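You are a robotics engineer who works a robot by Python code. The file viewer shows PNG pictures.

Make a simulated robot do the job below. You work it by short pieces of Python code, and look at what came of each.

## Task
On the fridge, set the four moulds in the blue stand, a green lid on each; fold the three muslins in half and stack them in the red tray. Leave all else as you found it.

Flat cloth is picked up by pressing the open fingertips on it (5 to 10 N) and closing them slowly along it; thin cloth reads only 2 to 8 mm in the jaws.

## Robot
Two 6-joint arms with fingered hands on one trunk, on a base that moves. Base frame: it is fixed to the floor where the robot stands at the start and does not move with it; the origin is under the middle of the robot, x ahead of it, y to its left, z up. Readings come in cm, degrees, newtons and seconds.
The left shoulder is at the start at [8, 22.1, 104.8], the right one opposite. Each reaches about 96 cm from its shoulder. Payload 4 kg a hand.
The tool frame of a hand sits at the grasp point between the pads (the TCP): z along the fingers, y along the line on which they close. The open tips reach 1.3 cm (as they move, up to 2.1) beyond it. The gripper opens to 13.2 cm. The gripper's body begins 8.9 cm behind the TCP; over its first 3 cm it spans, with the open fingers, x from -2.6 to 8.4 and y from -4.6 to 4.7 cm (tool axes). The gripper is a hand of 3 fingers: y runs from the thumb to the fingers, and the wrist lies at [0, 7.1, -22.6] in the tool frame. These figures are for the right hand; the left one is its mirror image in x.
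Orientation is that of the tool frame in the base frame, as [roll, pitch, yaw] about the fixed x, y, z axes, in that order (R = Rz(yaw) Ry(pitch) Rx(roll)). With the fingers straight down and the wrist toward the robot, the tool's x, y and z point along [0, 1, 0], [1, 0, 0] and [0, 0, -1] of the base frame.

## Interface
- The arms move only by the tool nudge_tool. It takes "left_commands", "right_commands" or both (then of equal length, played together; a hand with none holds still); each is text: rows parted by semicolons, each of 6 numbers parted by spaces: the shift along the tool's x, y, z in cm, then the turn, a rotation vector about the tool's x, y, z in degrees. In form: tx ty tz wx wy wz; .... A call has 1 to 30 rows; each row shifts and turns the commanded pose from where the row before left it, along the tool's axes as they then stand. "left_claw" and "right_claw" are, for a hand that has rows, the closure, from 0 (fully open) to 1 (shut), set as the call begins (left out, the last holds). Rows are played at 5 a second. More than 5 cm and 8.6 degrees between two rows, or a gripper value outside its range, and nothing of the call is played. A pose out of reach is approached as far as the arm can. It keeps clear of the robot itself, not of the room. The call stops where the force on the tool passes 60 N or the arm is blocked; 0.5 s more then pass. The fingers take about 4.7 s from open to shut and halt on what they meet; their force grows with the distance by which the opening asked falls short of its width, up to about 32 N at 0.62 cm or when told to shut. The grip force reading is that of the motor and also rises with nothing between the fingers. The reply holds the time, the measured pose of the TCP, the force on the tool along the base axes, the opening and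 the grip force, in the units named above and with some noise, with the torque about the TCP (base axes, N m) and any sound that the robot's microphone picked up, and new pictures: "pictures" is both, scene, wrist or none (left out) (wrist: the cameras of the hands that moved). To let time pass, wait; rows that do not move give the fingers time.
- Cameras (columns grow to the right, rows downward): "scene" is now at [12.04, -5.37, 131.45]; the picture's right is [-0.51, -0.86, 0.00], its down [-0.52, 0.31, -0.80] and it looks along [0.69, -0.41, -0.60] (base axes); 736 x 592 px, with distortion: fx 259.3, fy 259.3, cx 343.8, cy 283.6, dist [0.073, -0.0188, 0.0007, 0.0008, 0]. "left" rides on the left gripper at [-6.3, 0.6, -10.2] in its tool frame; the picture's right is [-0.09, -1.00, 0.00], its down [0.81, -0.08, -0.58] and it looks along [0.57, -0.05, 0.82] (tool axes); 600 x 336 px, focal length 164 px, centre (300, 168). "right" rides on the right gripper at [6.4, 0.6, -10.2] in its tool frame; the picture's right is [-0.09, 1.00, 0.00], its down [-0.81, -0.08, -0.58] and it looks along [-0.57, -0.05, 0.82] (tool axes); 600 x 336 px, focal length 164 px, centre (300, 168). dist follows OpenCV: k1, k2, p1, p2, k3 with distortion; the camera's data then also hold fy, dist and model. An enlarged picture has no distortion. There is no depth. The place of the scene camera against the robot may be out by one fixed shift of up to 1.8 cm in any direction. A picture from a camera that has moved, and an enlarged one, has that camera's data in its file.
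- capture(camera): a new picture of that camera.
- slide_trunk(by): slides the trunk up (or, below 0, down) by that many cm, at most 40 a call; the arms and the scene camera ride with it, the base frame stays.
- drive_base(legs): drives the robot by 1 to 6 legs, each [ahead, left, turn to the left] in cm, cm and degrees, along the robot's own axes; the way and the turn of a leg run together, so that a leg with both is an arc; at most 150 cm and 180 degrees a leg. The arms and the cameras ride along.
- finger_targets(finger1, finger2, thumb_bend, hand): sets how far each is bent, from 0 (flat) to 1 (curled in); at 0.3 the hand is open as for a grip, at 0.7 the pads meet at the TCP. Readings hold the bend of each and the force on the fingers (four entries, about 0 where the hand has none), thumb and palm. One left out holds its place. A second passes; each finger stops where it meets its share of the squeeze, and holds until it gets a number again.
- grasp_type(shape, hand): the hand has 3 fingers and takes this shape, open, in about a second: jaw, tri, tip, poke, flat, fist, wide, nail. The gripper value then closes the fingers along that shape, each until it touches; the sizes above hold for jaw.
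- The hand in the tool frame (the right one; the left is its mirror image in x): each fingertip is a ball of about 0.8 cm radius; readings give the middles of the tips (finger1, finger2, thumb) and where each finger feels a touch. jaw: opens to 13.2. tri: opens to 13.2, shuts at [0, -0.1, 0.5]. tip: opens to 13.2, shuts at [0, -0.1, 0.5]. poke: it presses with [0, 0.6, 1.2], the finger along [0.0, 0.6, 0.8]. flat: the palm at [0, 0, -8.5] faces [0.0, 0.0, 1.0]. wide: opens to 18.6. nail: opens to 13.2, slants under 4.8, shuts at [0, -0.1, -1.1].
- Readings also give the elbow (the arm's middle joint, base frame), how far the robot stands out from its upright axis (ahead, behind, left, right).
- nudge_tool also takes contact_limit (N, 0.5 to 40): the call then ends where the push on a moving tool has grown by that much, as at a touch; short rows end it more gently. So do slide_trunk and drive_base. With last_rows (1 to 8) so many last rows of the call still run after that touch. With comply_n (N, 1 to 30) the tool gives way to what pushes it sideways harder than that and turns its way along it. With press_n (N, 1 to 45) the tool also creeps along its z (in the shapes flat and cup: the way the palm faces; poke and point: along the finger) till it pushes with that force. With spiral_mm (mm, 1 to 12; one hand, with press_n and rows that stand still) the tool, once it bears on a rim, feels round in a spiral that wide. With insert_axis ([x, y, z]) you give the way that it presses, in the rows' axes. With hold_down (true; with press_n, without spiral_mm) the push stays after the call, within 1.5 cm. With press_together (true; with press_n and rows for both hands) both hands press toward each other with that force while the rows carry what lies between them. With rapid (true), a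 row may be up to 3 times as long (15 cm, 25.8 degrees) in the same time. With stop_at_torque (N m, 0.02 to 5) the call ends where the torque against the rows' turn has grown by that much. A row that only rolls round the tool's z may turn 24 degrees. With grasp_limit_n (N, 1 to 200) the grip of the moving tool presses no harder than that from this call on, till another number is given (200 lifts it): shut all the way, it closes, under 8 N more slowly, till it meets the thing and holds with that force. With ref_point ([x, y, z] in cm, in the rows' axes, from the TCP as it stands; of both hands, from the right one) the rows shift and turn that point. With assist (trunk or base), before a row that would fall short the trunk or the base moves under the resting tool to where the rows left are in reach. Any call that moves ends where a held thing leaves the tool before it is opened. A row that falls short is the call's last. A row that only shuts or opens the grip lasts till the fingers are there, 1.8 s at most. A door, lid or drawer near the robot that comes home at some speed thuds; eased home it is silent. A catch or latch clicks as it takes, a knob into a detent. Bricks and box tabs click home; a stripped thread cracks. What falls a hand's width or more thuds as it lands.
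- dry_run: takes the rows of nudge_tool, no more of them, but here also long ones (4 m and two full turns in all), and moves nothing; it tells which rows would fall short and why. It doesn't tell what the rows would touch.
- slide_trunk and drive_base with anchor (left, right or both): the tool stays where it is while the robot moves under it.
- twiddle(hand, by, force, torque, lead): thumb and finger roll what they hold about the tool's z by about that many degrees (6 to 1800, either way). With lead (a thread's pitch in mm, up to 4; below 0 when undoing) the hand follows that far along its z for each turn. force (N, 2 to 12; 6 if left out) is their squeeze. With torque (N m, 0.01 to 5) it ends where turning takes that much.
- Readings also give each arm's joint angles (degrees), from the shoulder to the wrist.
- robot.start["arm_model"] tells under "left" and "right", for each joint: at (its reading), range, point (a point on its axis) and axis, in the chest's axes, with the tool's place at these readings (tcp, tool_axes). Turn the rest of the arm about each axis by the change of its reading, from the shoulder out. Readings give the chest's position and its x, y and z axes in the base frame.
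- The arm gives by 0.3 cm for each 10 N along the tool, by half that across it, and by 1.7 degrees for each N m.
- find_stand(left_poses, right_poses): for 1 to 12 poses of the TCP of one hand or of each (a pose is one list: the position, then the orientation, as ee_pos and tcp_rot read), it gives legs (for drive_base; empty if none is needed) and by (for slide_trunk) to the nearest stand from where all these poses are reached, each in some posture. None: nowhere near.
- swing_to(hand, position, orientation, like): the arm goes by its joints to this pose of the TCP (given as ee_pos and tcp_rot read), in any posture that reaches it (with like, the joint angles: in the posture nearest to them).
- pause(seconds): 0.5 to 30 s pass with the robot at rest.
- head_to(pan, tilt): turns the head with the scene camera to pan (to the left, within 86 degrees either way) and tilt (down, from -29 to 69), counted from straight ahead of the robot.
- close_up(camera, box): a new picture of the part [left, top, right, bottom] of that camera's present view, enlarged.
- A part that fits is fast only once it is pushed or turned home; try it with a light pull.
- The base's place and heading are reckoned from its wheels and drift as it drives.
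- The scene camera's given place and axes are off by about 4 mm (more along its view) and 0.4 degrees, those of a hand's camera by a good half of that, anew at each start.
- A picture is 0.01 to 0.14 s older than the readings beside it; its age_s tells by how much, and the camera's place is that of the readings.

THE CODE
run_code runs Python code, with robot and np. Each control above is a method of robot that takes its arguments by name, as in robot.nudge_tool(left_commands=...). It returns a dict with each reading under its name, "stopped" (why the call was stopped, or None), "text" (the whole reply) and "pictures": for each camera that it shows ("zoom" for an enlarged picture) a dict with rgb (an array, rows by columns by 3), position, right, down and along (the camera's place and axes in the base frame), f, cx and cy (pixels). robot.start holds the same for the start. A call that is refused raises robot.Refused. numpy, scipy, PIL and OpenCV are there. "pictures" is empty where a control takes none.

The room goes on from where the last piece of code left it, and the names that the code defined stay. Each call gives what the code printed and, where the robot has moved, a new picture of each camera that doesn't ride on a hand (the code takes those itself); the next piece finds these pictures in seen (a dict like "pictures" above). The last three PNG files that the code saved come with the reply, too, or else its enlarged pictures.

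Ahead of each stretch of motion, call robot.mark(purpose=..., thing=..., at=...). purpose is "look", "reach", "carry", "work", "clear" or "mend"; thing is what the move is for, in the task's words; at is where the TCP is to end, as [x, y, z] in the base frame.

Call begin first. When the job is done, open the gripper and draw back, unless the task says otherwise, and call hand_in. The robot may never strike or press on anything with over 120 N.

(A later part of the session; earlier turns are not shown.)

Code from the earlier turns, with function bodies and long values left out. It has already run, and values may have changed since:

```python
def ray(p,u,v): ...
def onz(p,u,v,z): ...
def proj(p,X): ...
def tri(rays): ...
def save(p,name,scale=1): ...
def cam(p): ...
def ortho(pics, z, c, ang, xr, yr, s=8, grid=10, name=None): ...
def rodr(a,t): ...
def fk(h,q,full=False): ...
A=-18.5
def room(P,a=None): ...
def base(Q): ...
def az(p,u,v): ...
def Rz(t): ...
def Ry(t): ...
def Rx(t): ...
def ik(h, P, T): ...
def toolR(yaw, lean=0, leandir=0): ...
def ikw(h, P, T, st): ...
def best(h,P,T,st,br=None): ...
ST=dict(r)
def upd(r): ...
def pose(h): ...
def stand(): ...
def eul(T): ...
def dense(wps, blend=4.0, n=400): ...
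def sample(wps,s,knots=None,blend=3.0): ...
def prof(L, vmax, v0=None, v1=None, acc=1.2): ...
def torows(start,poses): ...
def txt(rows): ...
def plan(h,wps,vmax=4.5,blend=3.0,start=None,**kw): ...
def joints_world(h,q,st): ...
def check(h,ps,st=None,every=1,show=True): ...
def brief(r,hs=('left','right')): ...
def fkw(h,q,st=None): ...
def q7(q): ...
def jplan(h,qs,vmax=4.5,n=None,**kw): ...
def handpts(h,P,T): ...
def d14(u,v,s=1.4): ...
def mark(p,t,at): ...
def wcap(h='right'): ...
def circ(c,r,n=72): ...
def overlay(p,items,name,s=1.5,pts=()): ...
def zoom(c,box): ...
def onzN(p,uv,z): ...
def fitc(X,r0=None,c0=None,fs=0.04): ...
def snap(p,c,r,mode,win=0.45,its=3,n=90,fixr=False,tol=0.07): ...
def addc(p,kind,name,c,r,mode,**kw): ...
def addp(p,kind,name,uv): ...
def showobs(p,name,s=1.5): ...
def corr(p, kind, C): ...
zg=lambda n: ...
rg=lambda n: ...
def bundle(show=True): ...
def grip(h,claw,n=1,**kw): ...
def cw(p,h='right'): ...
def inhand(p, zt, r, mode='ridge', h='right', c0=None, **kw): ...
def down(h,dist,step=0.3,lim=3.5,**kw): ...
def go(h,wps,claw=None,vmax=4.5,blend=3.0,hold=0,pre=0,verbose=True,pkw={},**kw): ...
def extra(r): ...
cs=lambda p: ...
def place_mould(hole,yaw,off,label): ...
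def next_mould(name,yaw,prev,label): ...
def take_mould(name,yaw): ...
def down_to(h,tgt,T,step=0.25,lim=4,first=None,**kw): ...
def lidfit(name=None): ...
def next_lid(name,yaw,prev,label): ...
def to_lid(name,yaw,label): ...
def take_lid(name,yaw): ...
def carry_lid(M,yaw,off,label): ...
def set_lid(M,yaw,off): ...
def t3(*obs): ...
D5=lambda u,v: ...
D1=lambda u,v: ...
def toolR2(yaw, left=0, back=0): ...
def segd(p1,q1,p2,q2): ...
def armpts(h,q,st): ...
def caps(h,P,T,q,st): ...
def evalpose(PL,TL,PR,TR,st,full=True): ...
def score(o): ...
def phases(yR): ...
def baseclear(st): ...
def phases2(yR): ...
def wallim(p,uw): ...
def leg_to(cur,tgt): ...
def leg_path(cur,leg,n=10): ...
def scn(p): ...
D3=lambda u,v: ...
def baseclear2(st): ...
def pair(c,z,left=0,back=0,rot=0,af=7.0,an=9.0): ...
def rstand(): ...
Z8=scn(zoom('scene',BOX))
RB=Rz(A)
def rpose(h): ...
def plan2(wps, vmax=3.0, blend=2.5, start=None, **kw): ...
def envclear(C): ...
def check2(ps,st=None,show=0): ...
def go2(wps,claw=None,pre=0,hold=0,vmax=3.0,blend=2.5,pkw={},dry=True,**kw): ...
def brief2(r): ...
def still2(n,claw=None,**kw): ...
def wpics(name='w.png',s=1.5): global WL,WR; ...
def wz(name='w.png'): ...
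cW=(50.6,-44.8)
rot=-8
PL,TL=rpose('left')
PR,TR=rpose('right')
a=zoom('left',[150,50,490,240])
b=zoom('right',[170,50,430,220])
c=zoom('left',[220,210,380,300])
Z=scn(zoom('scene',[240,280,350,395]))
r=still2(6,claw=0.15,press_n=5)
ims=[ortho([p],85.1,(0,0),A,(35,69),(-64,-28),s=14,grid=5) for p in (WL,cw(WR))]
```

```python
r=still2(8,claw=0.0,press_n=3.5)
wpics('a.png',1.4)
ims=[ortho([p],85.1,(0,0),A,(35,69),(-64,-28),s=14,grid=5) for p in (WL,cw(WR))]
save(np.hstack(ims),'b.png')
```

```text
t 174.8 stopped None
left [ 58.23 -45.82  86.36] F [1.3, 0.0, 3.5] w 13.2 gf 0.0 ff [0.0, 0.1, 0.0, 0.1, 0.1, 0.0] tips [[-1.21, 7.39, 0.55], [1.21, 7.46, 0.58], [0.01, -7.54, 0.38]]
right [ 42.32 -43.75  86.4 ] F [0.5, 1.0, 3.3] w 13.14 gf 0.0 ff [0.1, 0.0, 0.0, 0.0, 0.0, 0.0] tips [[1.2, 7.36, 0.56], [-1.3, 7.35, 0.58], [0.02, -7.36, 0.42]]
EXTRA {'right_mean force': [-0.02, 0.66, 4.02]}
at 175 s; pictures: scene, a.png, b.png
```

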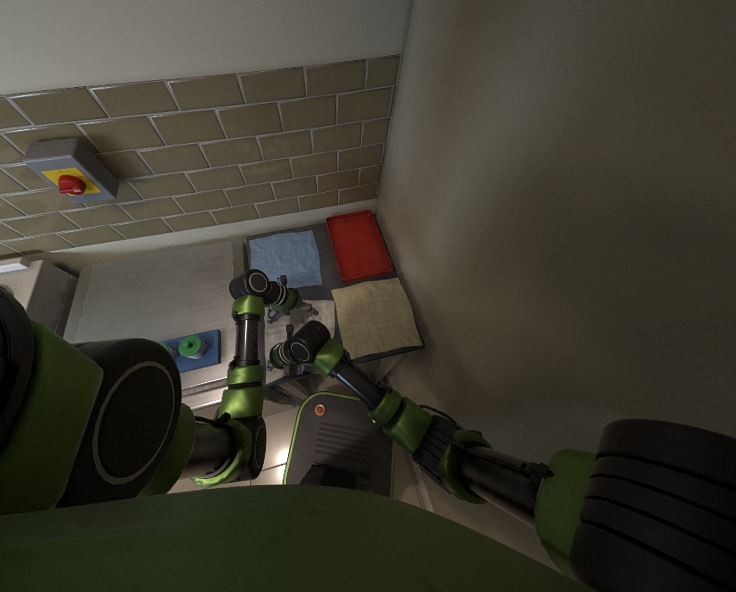

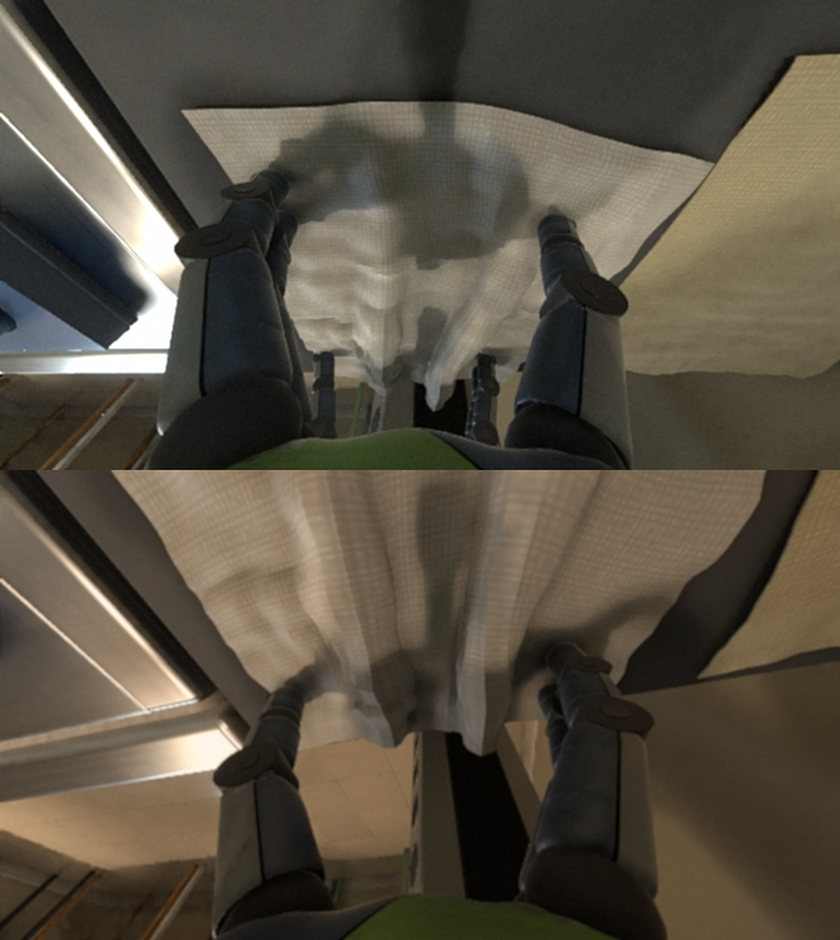

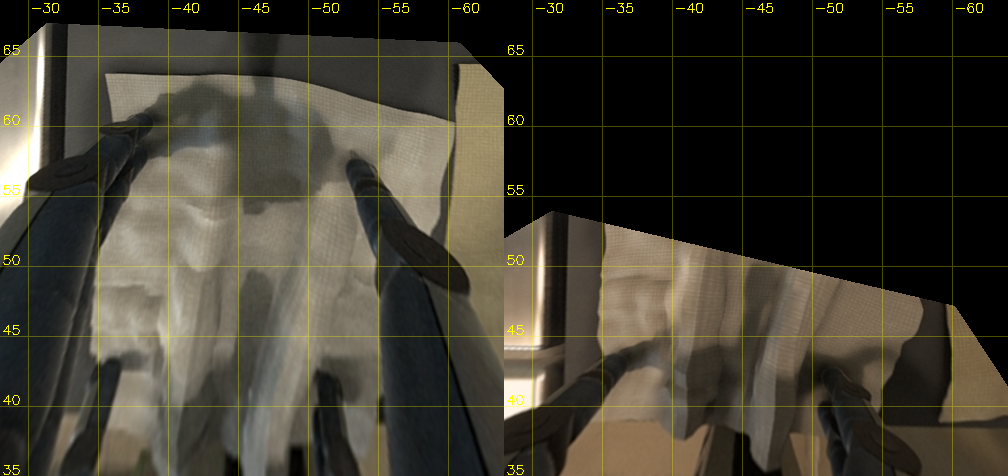

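```python
PL,TL=rpose('left');PR,TR=rpose('right')
mark('mend','white muslin: smooth out the double pleat',base([42.5,-57,86.4]))
r=go2([(PL+[0,0,3.8],TL,PR+[0,0,3.8],TR)],vmax=2)
PL,TL=rpose('left');PR,TR=rpose('right')
a,b,ps=plan2([(PL,TL,np.array([43.0,-51.6,90.2]),Rz(-4)@toolR(-90))],vmax=1.2);check2(ps)
r=upd(robot.nudge_tool(left_commands=txt(a),right_commands=txt(b),left_claw=0.47,right_claw=0.78));brief2(r)
wpics('a.png',1.4)
ims=[ortho([p],85.1,(0,0),A,(35,69),(-64,-28),s=14,grid=5) for p in (WL,cw(WR))]
save(np.hstack(ims),'b.png')
```

```text
rows 3 {'m': 14.8, 'D': 51.7, 'self': 0.8, 'env': 5.7}
t 176.0 stopped None
left [ 58.23 -45.84  90.04] F [1.7, 0.1, -0.2] w 13.2 gf 0.1 ff [0.0, 0.0, 0.0, 0.0, 0.0, 0.0] tips [[-1.22, 7.44, 0.48], [1.16, 7.53, 0.51], [-0.05, -7.6, 0.53]]
right [ 42.34 -43.75  90.08] F [-0.1, 0.4, -0.3] w 13.18 gf 0.1 ff [0.0, 0.0, 0.0, 0.0, 0.0, 0.1] tips [[1.21, 7.44, 0.66], [-1.26, 7.49, 0.48], [0.02, -7.54, 0.39]]
rows 7 {'m': 15.0, 'D': 49.6, 'self': 1.8, 'env': 7.8}
t 178.0 stopped None
left [ 58.23 -45.84  90.03] F [2.2, 0.0, -0.1] w 6.9 gf 0.0 ff [0.0, 0.0, 0.0, 0.0, 0.1, 0.0] tips [[-1.17, 4.15, 0.43], [1.19, 4.26, 0.51], [-0.07, -4.37, 0.4]]
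right [ 43.02 -51.62  90.18] F [-0.1, 0.4, 0.3] w 2.75 gf 0.0 ff [0.1, 0.1, 0.0, 0.0, 0.0, 0.0] tips [[1.2, 1.82, 0.43], [-1.21, 1.87, 0.36], [0.06, -1.89, 0.24]]
at 178 s; pictures: scene, a.png, b.png
```

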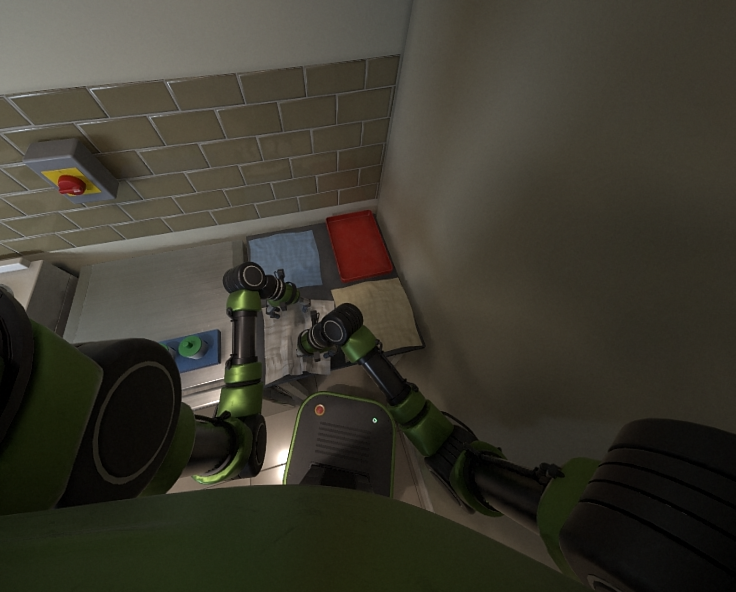

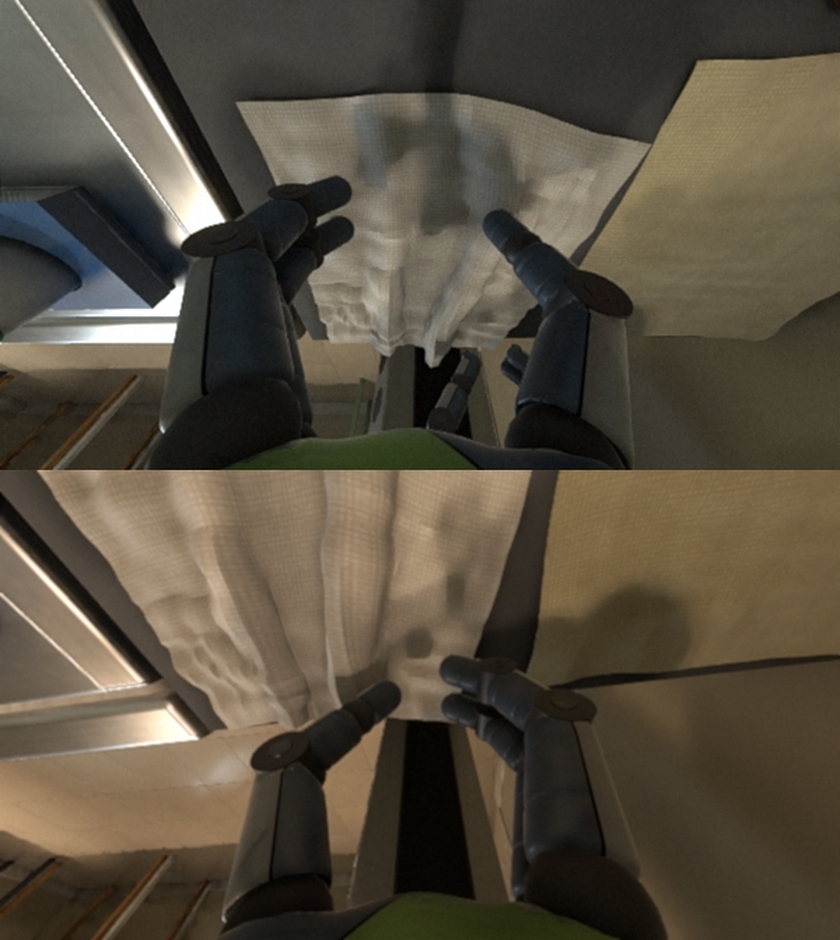

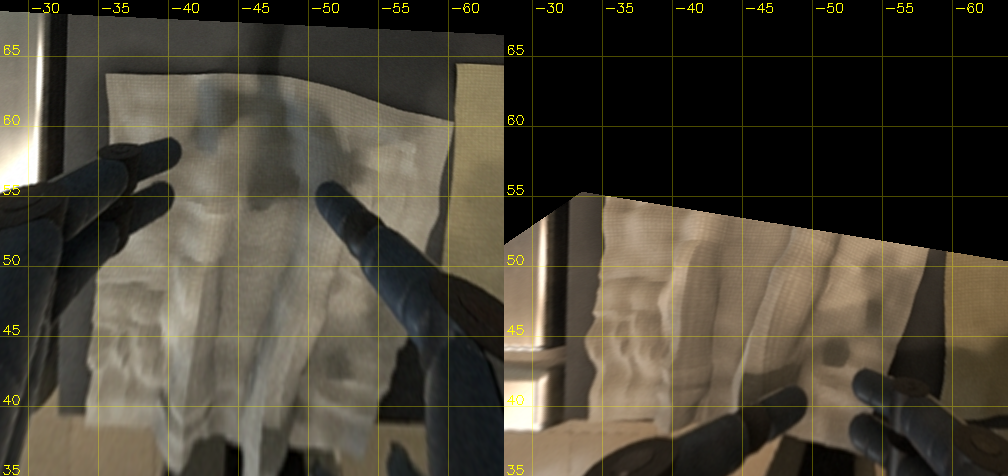

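```python
def go1(h,wps,vmax=3,blend=2,pre=0,hold=0,claw=None,pkw={},**kw):
    w=[(RB@np.array(p,float),RB@t) for p,t in wps]
    rows,ps=plan(h,w,vmax,blend,**pkw);assert check(h,ps,show=False)>1
    rows=np.vstack([np.zeros((pre,6)),rows,np.zeros((hold,6))]);a={h+'_commands':txt(rows)}
    if claw is not None:a[h+'_claw']=claw
    r=upd(robot.nudge_tool(**a,**kw));brief2(r);return r
def look(u=(35,69),v=(-64,-28),s=14):
    wpics('a.png',1.4);ims=[ortho([p],85.1,(0,0),A,u,v,s=s,grid=5) for p in (WL,cw(WR))];save(np.hstack(ims),'b.png')
T=Rz(-4)@toolR(-90)
r=go1('right',[((43.3,-52.0,86.6),T)],vmax=2)
P=rpose('right')[0]
r=go1('right',[(P+[1.2,-5.2,0],T)],vmax=0.7,pre=3,press_n=8,pkw=dict(v0=0.5,v1=0.5))
look()
```

```text
t 179.2 stopped None
left [ 58.23 -45.84  90.03] F [1.8, 0.2, 0.0] w 6.9 gf 0.0 ff [0.1, 0.0, 0.0, 0.0, 0.0, 0.0] tips [[-1.17, 4.15, 0.43], [1.19, 4.26, 0.51], [-0.07, -4.37, 0.4]]
right [ 43.25 -51.97  86.63] F [-0.1, 0.6, 0.6] w 2.82 gf 0.0 ff [0.0, 0.0, 0.1, 0.0, 0.0, 0.1] tips [[1.11, 2.28, 0.59], [-1.22, 2.32, 0.45], [-0.06, -2.28, 0.41]]
t 182.2 stopped None
left [ 58.13 -45.77  90.06] F [1.7, 0.1, 0.3] w 6.9 gf 0.1 ff [0.0, 0.1, 0.1, 0.0, 0.1, 0.0] tips [[-1.17, 4.15, 0.43], [1.19, 4.26, 0.51], [-0.07, -4.37, 0.4]]
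right [ 44.4  -56.93  86.45] F [-0.7, 6.9, 11.1] w 1.86 gf 0.7 ff [0.0, 0.0, 0.0, 0.1, 9.2, 0.0] tips [[1.2, 1.19, 0.44], [-1.13, 1.3, 0.41], [0.0, -1.99, 0.4]]
EXTRA {'right_touch': [None, None, [-0.14, -2.17, 1.4]]}
at 182 s; pictures: scene, a.png, b.png
```

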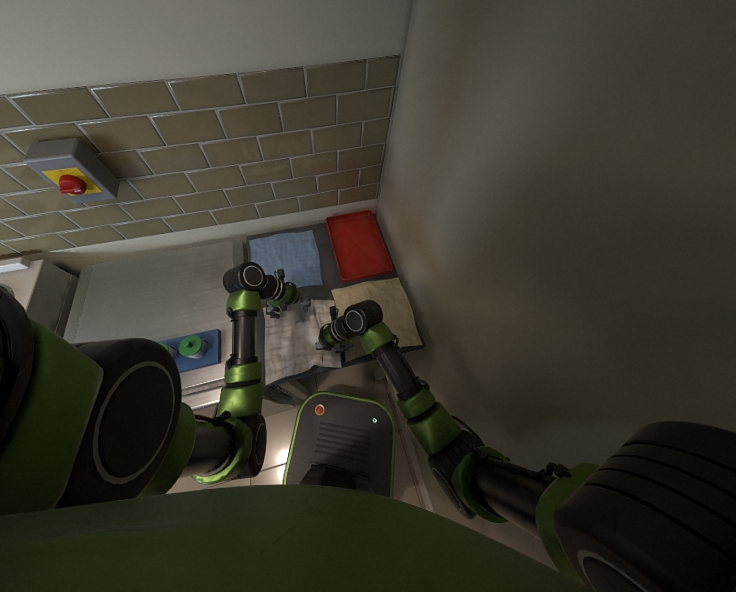

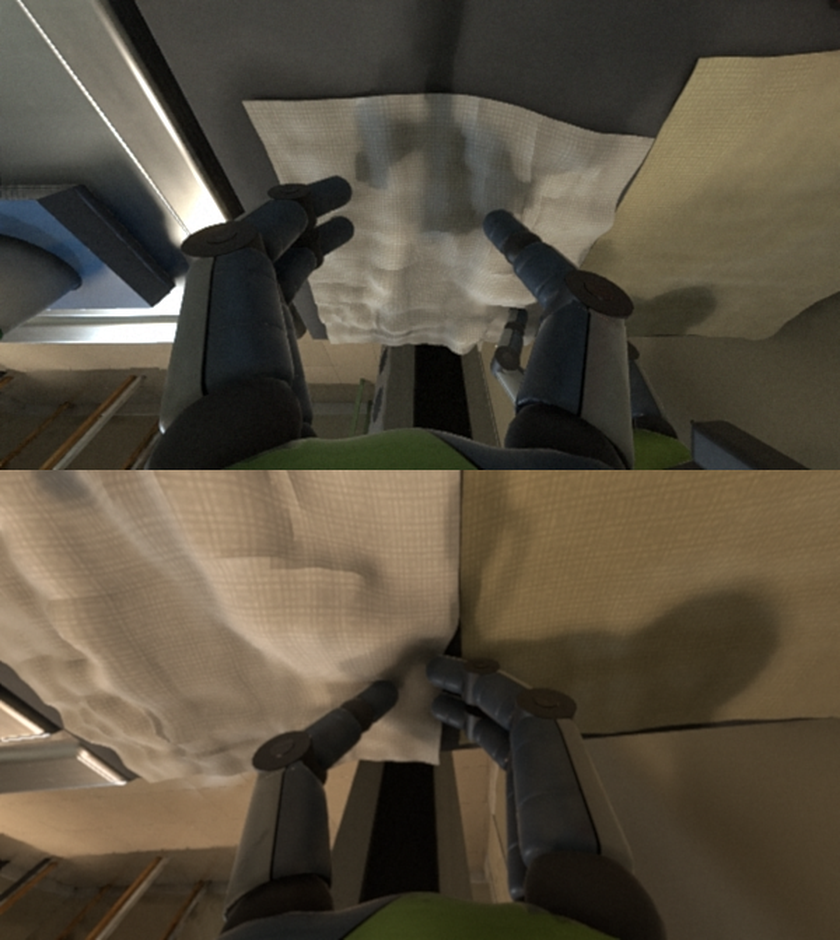

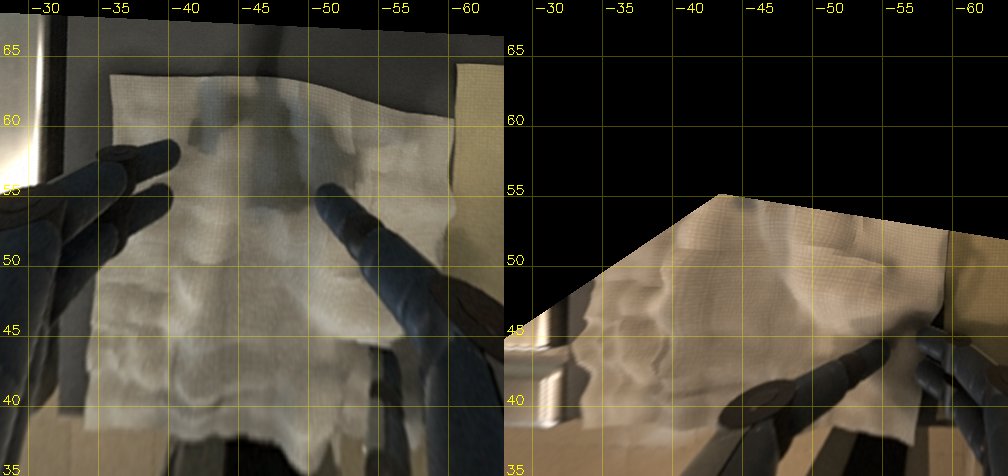

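```python
PL,TL=rpose('left');PR,TR=rpose('right')
cW=(50.4,-46.9);rot=-6
pw=lambda z:pair(cW,z,rot=rot,af=7.8,an=8.0)
mark('mend','white muslin: pinch anew',base(pw(86.5)[0]))
r=go2([(PL,TL,PR+[0,0,3.2],TR)],vmax=2)
r=go2([pw(89.6),pw(86.8)],claw=0.47,vmax=2,blend=1.5)
r=still2(5,press_n=8);print(r['left_wrist_torque'],r['right_wrist_torque'])
look()
```

```text
rows 3 {'m': 15.0, 'D': 49.1, 'self': 6.6, 'env': 5.6}
t 183.4 stopped None
left [ 58.24 -45.87  90.03] F [1.8, 0.2, 0.0] w 6.9 gf 0.0 ff [0.1, 0.0, 0.1, 0.0, 0.0, 0.0] tips [[-1.17, 4.15, 0.43], [1.19, 4.26, 0.51], [-0.07, -4.37, 0.4]]
right [ 44.52 -57.24  89.14] F [-0.4, 0.6, -0.3] w 2.9 gf 0.1 ff [0.0, 0.0, 0.0, 0.1, 0.0, 0.0] tips [[1.18, 2.23, 0.53], [-1.22, 2.19, 0.54], [0.05, -2.34, 0.39]]
rows 9 {'m': 15.4, 'D': 51.4, 'self': 2.5, 'env': 5.0}
t 185.7 stopped None
left [ 58.15 -47.75  86.83] F [1.8, -0.1, 0.7] w 6.9 gf 0.1 ff [0.0, 0.1, 0.1, 0.1, 0.1, 0.0] tips [[-1.17, 4.15, 0.43], [1.19, 4.26, 0.51], [-0.07, -4.37, 0.4]]
right [ 42.38 -46.    86.83] F [0.3, 0.5, 0.4] w 6.91 gf 0.1 ff [0.0, 0.1, 0.1, 0.0, 0.0, 0.0] tips [[1.24, 4.19, 0.52], [-1.21, 4.25, 0.48], [0.03, -4.4, 0.34]]
t 187.4 stopped None
left [ 58.13 -47.79  86.48] F [1.5, -0.2, 7.5] w 6.98 gf 0.1 ff [0.0, 0.0, 0.1, 0.1, 0.0, 0.0] tips [[-1.24, 4.23, 0.51], [1.19, 4.26, 0.51], [-0.07, -4.37, 0.4]]
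right [ 42.39 -46.02  86.51] F [0.4, 0.9, 7.6] w 6.94 gf 0.1 ff [0.0, 0.0, 0.0, 0.0, 0.1, 0.0] tips [[1.24, 4.19, 0.52], [-1.21, 4.25, 0.48], [0.03, -4.4, 0.34]]
EXTRA {'right_mean force': [-0.01, 0.62, 6.11]}
[0.15, 0.15, -0.04] [-0.29, 0.17, 0.01]
at 187 s; pictures: scene, a.png, b.png
```

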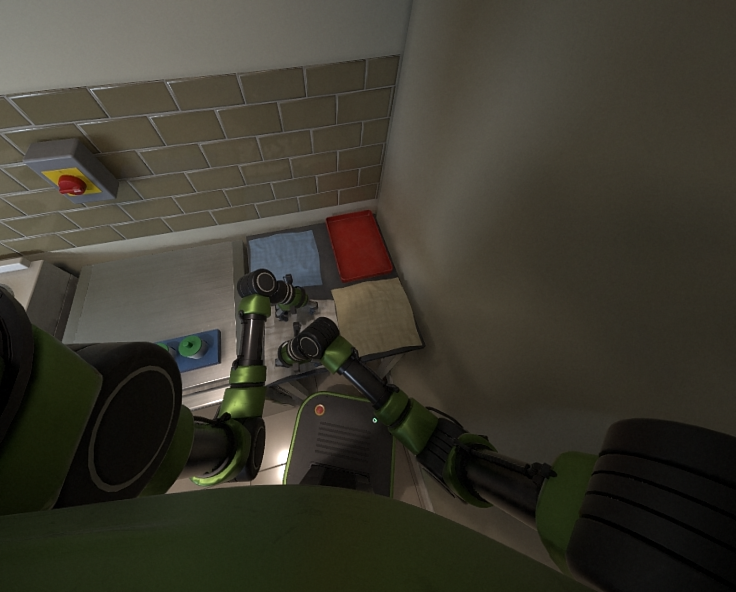

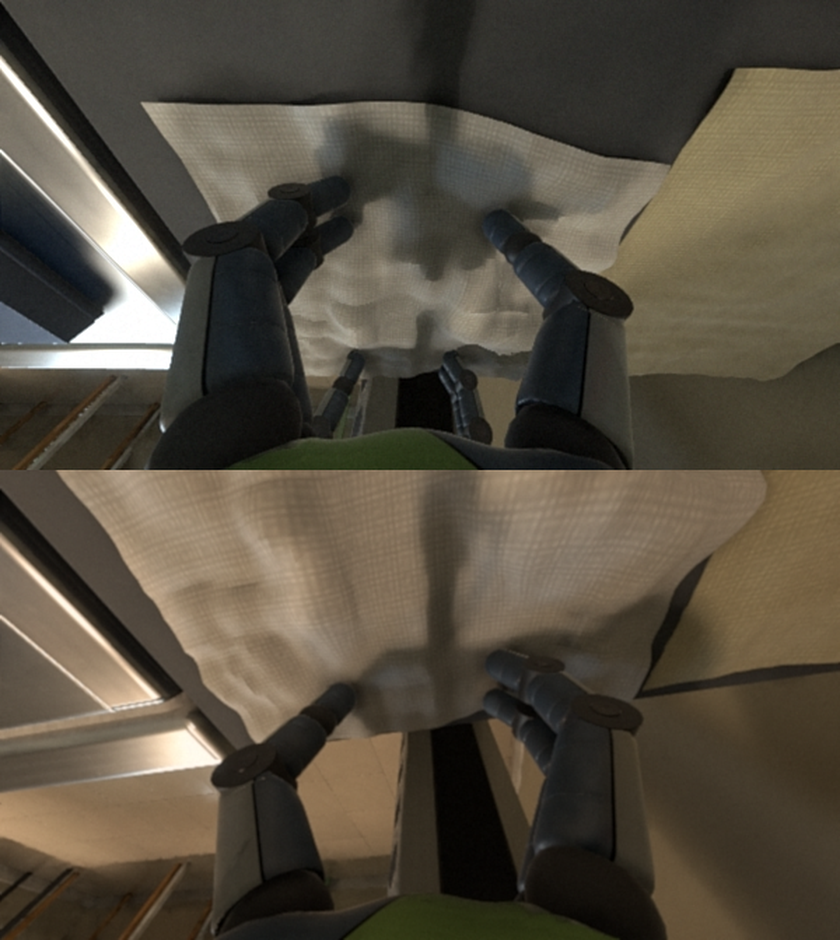

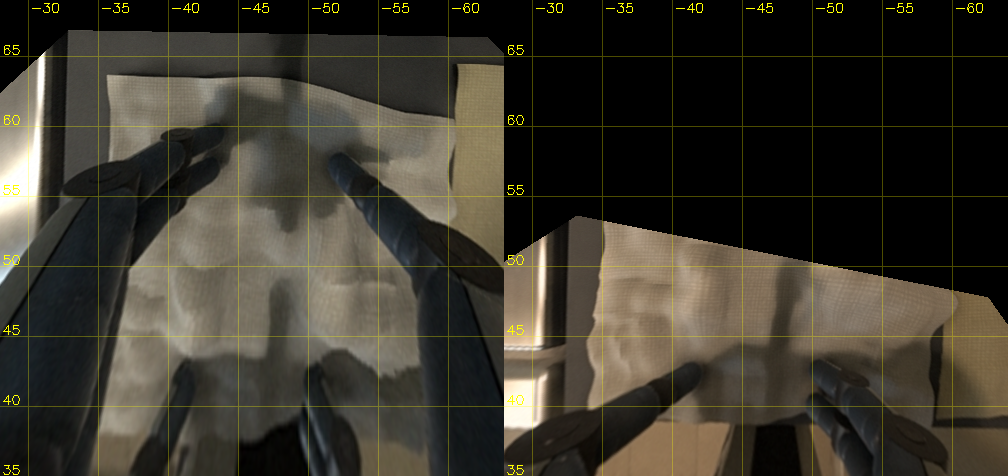

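```python
def cop(h,base_t):
    t=np.array(ST[h+'_wrist_torque'])-base_t;F=np.array(ST[h+'_ft_force']);r_=np.array([-t[1],t[0],0])/F[2]*100;return (pose(h)[1].T@r_)[:2].round(1)
z6='; 0 0 0 0 0 0'*2
r=upd(robot.nudge_tool(left_commands='0 0 0 -0.6 0 0'+z6,right_commands='0 0 0 -1.5 0 0'+z6,press_n=9));brief2(r)
print(r['left_wrist_torque'],r['right_wrist_torque'],cop('left',[0.03,0.22,0]),cop('right',[-0.01,-0.04,0]))
```

```text
t 188.6 stopped None
left [ 58.13 -47.82  86.45] F [2.3, 0.7, 9.0] w 6.99 gf 0.1 ff [0.0, 0.0, 0.1, 0.0, 0.0, 0.0] tips [[-1.24, 4.23, 0.51], [1.19, 4.26, 0.51], [-0.07, -4.37, 0.4]]
right [ 42.39 -45.94  86.5 ] F [-0.6, -0.6, 9.7] w 6.94 gf 0.0 ff [0.0, 0.0, 0.0, 0.0, 0.1, 0.0] tips [[1.16, 4.32, 0.53], [-1.21, 4.25, 0.48], [0.03, -4.4, 0.34]]
EXTRA {'right_mean force': [-0.87, -0.5, 9.17]}
[0.0, 0.28, 0.02] [0.26, -0.08, 0.01] [ 0.5 -0.6] [-0.8 -2.7]
at 189 s; pictures: scene
```

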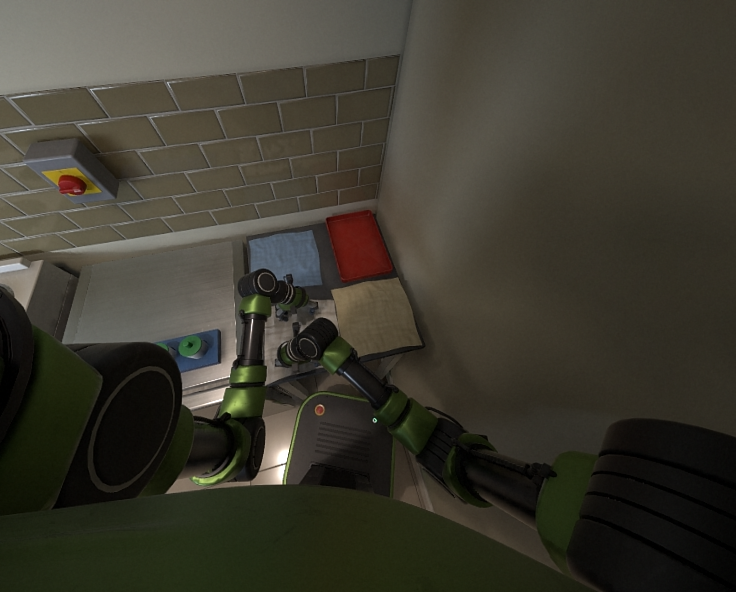

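```python
r=upd(robot.nudge_tool(left_commands='0 0 0 0 0 0',right_commands='0 0 0 0.5 0 0',press_n=9))
print(cop('left',[0.03,0.22,0]),cop('right',[-0.01,-0.04,0]))
mark('work','white muslin: pinch on the midline',base(pw(86.5)[0]))
r=still2(10,claw=1.0,press_n=9)
look()
```

```text
[-0.2 -0.4] [-0.8 -3.2]
t 193.9 stopped None
left [ 58.07 -47.76  86.18] F [1.5, 0.9, 9.1] w 1.1 gf 31.9 ff [0.0, 0.1, 0.0, 0.1, 0.0, 0.0] tips [[-1.2, 0.63, 0.23], [1.2, 0.81, 0.2], [0.01, -0.33, -0.15]]
right [ 42.33 -46.05  86.35] F [-2.1, -2.4, 9.5] w 1.26 gf 32.0 ff [0.1, 0.1, 0.1, 0.0, 0.1, 0.1] tips [[1.18, 0.17, 0.21], [-1.21, 0.38, 0.25], [0.02, -1.07, -0.14]]
EXTRA {'right_mean force': [-1.77, -0.76, 8.57]}
at 194 s; pictures: scene, a.png, b.png
```

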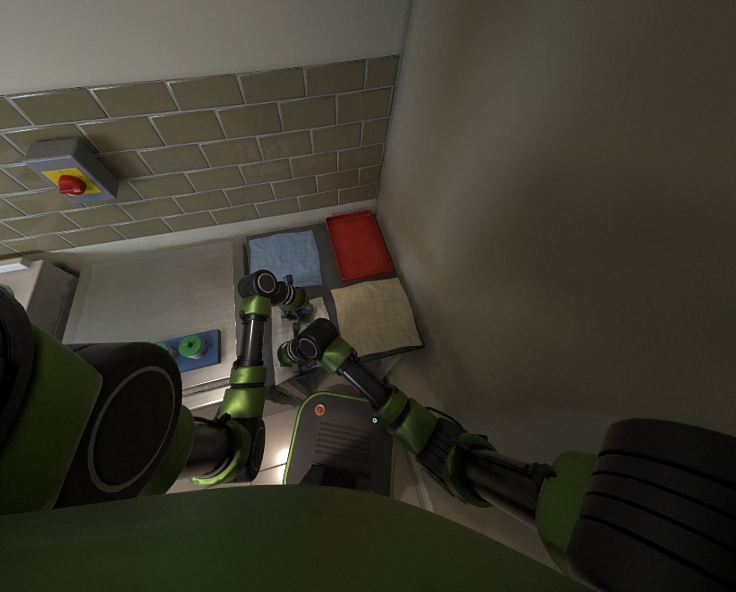

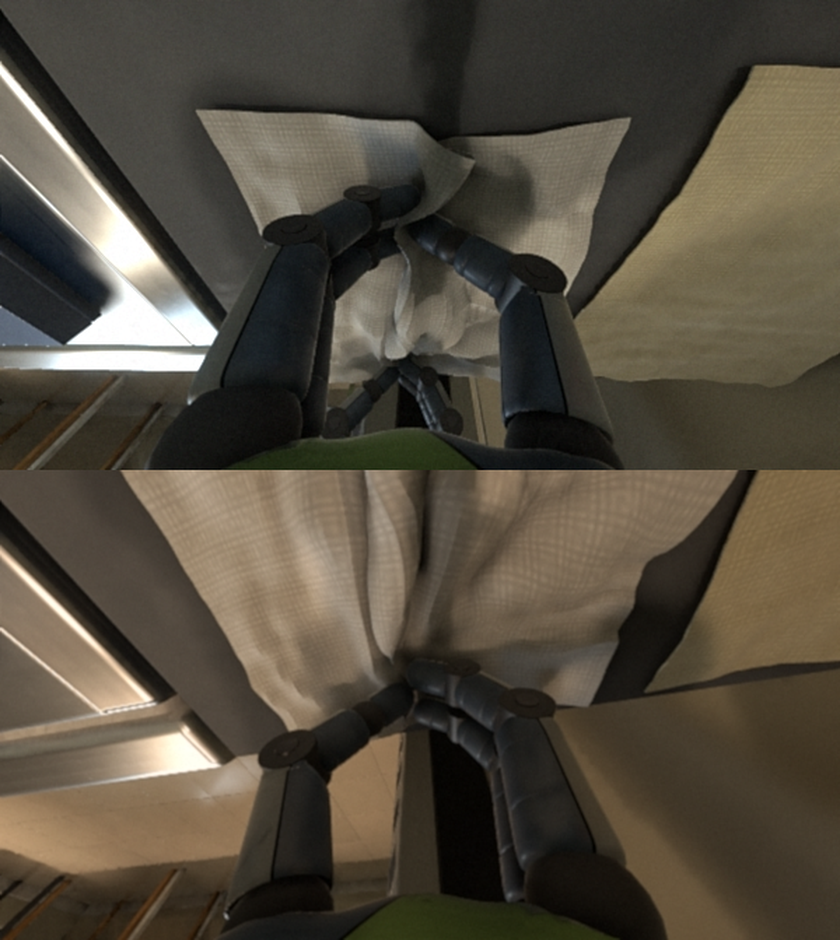

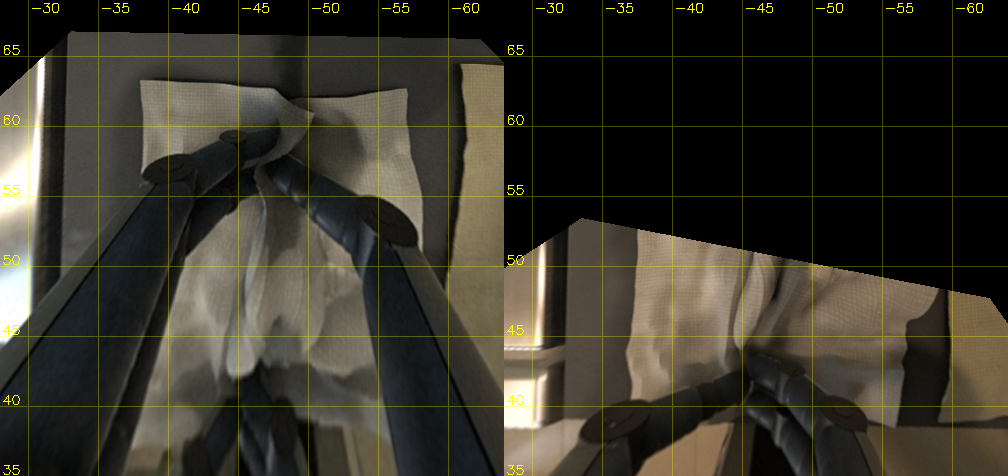

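```python
mark('work','white muslin: lift by the midline so that it folds in half',base(pw(99)[0]))
r=go2([pair((50.9,-46.9),91.5,rot=rot,af=7.8,an=8.0,back=2)],vmax=1.0,pkw=dict(v0=0.6,v1=0.8))
wpics('a.png',1.4)
Z=scn(zoom('scene',[240,270,360,400]));save(Z,'b.png',1.3)
```

```text
rows 6 {'m': 17.9, 'D': 51.4, 'self': 1.6, 'env': 5.0}
t 195.9 stopped None
left [ 58.74 -47.66  91.15] F [1.5, -0.2, 0.6] w 1.02 gf 32.2 ff [0.0, 0.1, 0.0, 0.1, 0.1, 0.0] tips [[-1.2, 0.63, 0.23], [1.21, 0.7, 0.23], [0.01, -0.33, -0.15]]
right [ 43.05 -46.05  91.17] F [0.0, 0.2, 0.1] w 1.04 gf 31.8 ff [0.0, 0.0, 0.1, 0.0, 0.0, 0.0] tips [[1.2, 0.19, 0.25], [-1.17, 0.21, 0.17], [-0.04, -1.08, -0.01]]
at 196 s; pictures: scene, a.png, b.png
```

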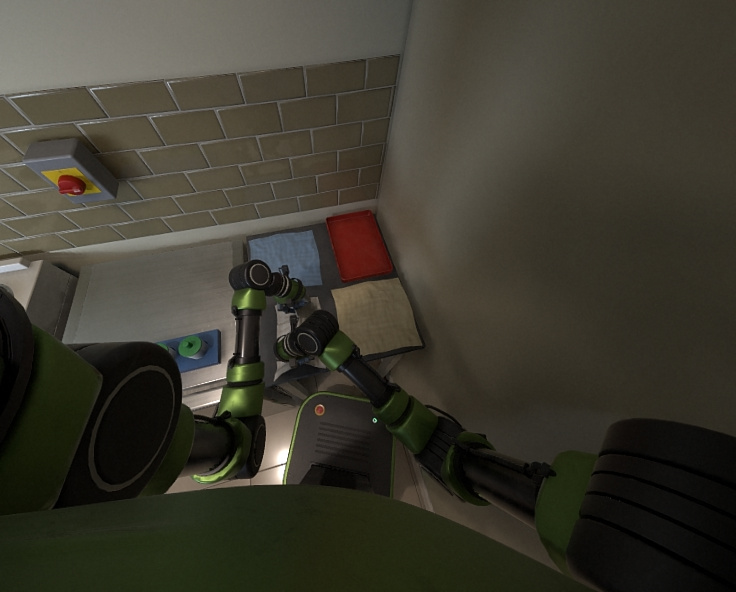

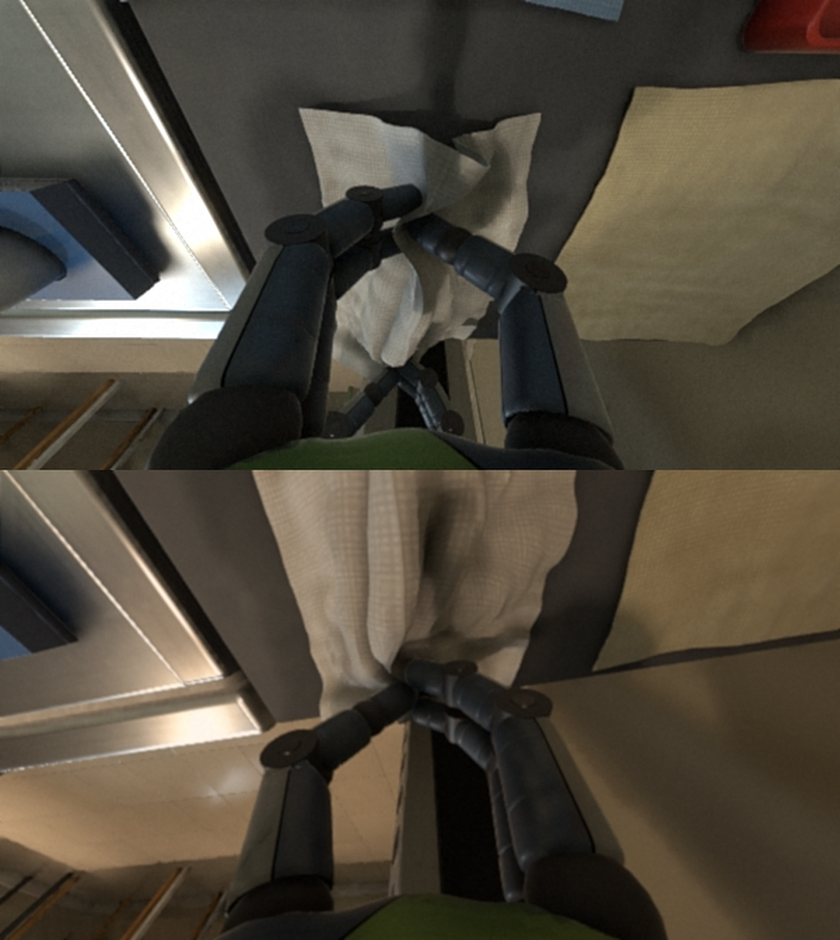

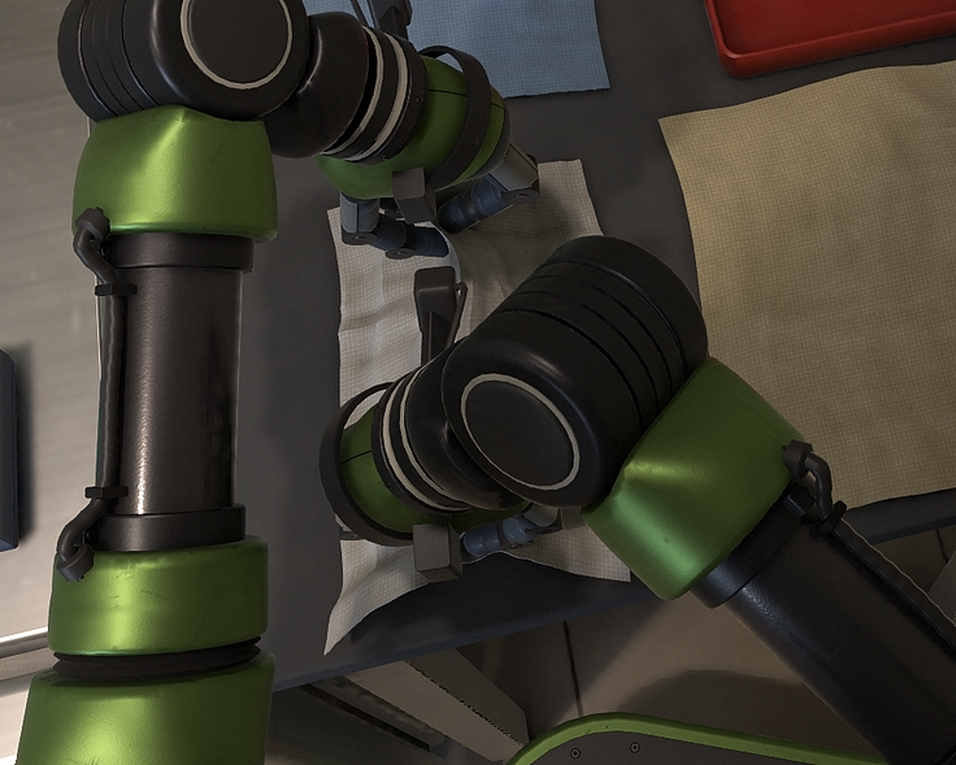

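```python
pU=pair((56,-50.5),100,rot=-3,af=8.0,an=8.6,back=9,left=4)
r=go2([pair((52.5,-47.5),96,rot=-5,af=8,an=8.4,back=5),pU],vmax=1.8)
wpics('a.png',1.4)
Z=scn(zoom('scene',[250,250,380,390]));save(Z,'b.png',1.3)
```

```text
rows 8 {'m': 15.5, 'D': 47.8, 'self': 0.9, 'env': 7.8}
t 198.0 stopped None
left [ 63.94 -50.83  99.97] F [0.5, 1.0, 0.3] w 0.99 gf 32.1 ff [0.1, 0.0, 0.0, 0.0, 0.1, 0.0] tips [[-1.2, 0.63, 0.23], [1.2, 0.71, 0.28], [0.01, -0.33, -0.15]]
right [ 47.47 -50.06  99.97] F [1.6, -0.1, -0.5] w 1.02 gf 32.1 ff [0.0, 0.0, 0.1, 0.0, 0.0, 0.0] tips [[1.19, 0.11, 0.28], [-1.17, 0.21, 0.17], [-0.04, -1.08, -0.01]]
at 199 s; pictures: scene, a.png, b.png
```

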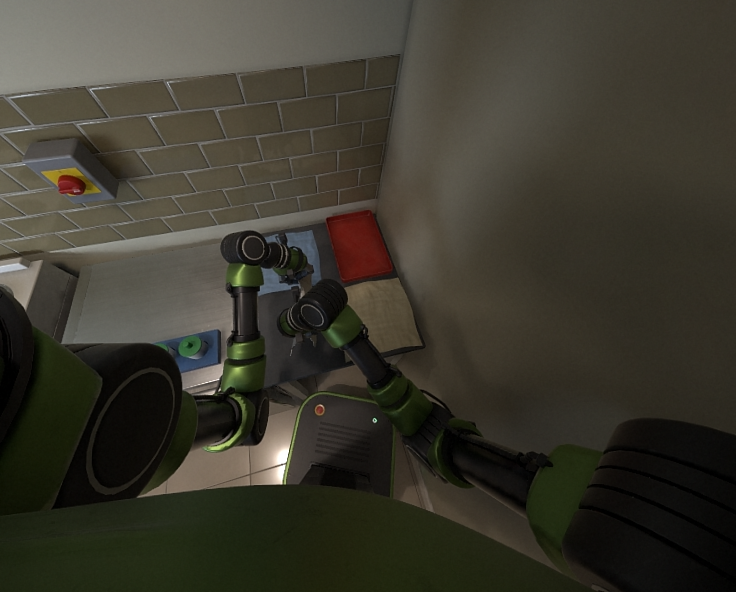

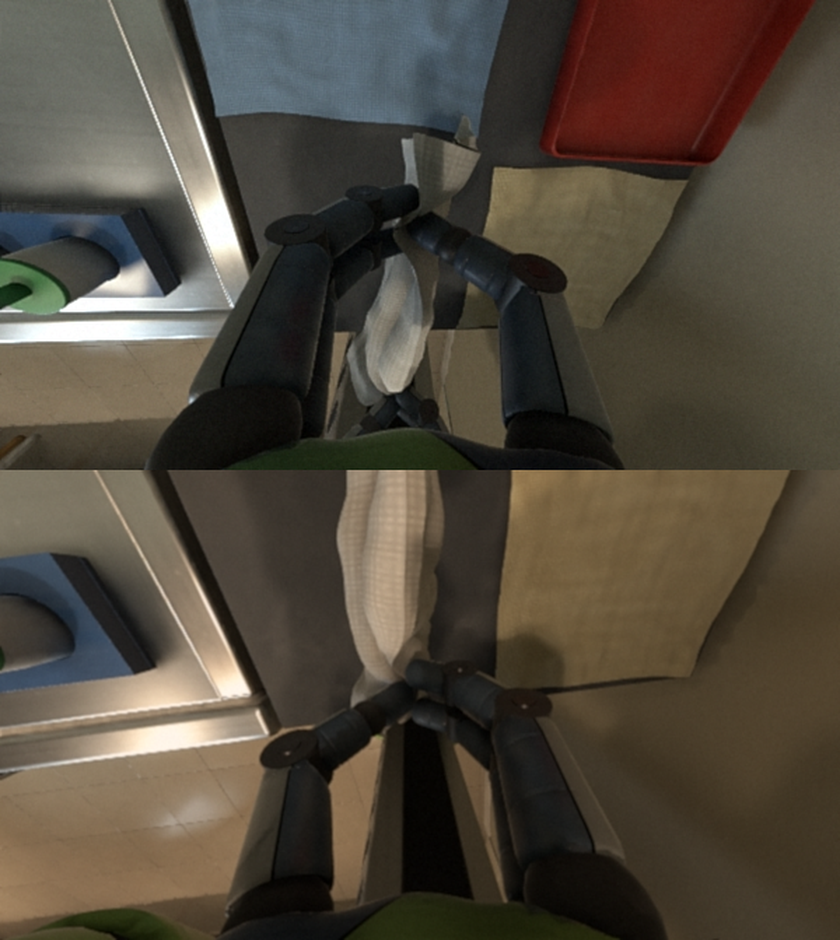

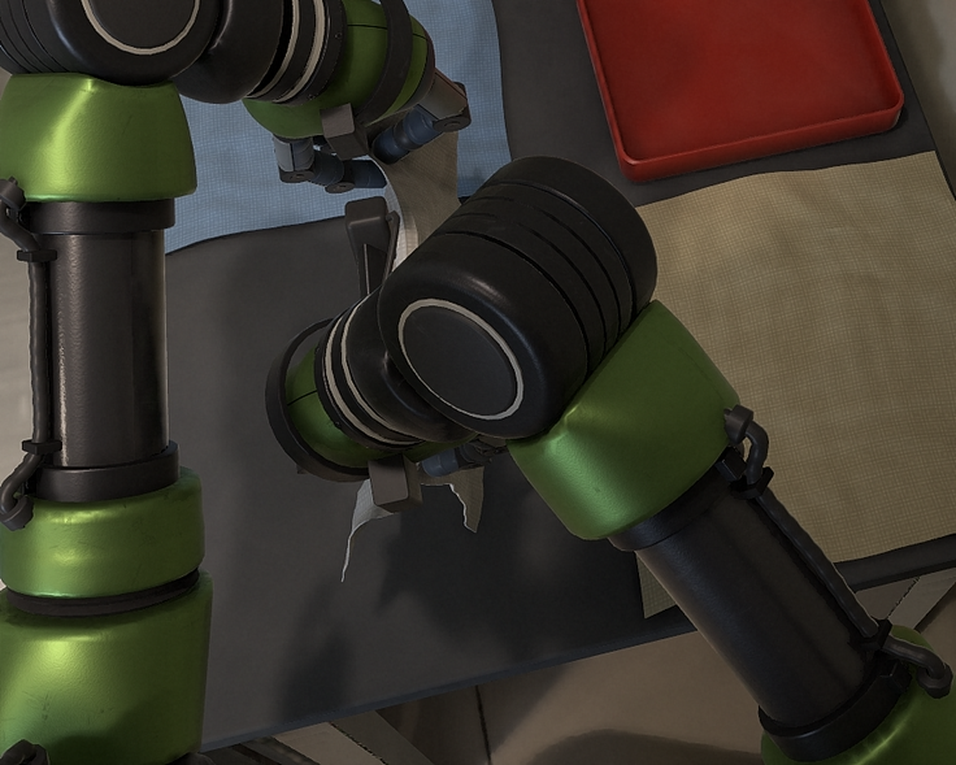

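```python
_=ortho([Z8],87.9,(0,0),A,(62,100),(-88,-60),s=16,grid=5,name='c.png')
TC=(80.2,-74.2);TROT=-1.3
tp=lambda v,z,left,back,af=7.85,an=8.55:pair((TC[0],v),z,left=left,back=back,rot=TROT,af=af,an=an)
mark('carry','white muslin, folded, into the red tray',base(tp(-70.3,88,14,8)[0]))
r=go2([tp(-79.5,100.3,20,10)],vmax=3.2,pkw=dict(v0=0.8,v1=0.5,acc=0.6))
wpics('a.png',1.4)
Z=scn(zoom('scene',[300,190,420,320]));save(Z,'b.png',1.3)
```

```text
rows 17 {'m': 10.2, 'D': 68.8, 'self': 1.6, 'env': 2.6}
t 202.7 stopped None
left [ 88.16 -79.69 100.36] F [-0.2, 0.7, 1.0] w 0.98 gf 31.6 ff [0.0, 0.1, 0.0, 0.1, 0.0, 0.1] tips [[-1.2, 0.63, 0.23], [1.2, 0.71, 0.28], [0.04, -0.22, -0.18]]
right [ 71.52 -79.42 100.33] F [1.8, 0.1, -1.1] w 0.98 gf 31.8 ff [0.0, 0.0, 0.0, 0.0, 0.1, 0.1] tips [[1.19, 0.11, 0.28], [-1.17, 0.21, 0.17], [-0.04, -1.08, -0.01]]
at 203 s; pictures: scene, c.png, a.png, b.png
```

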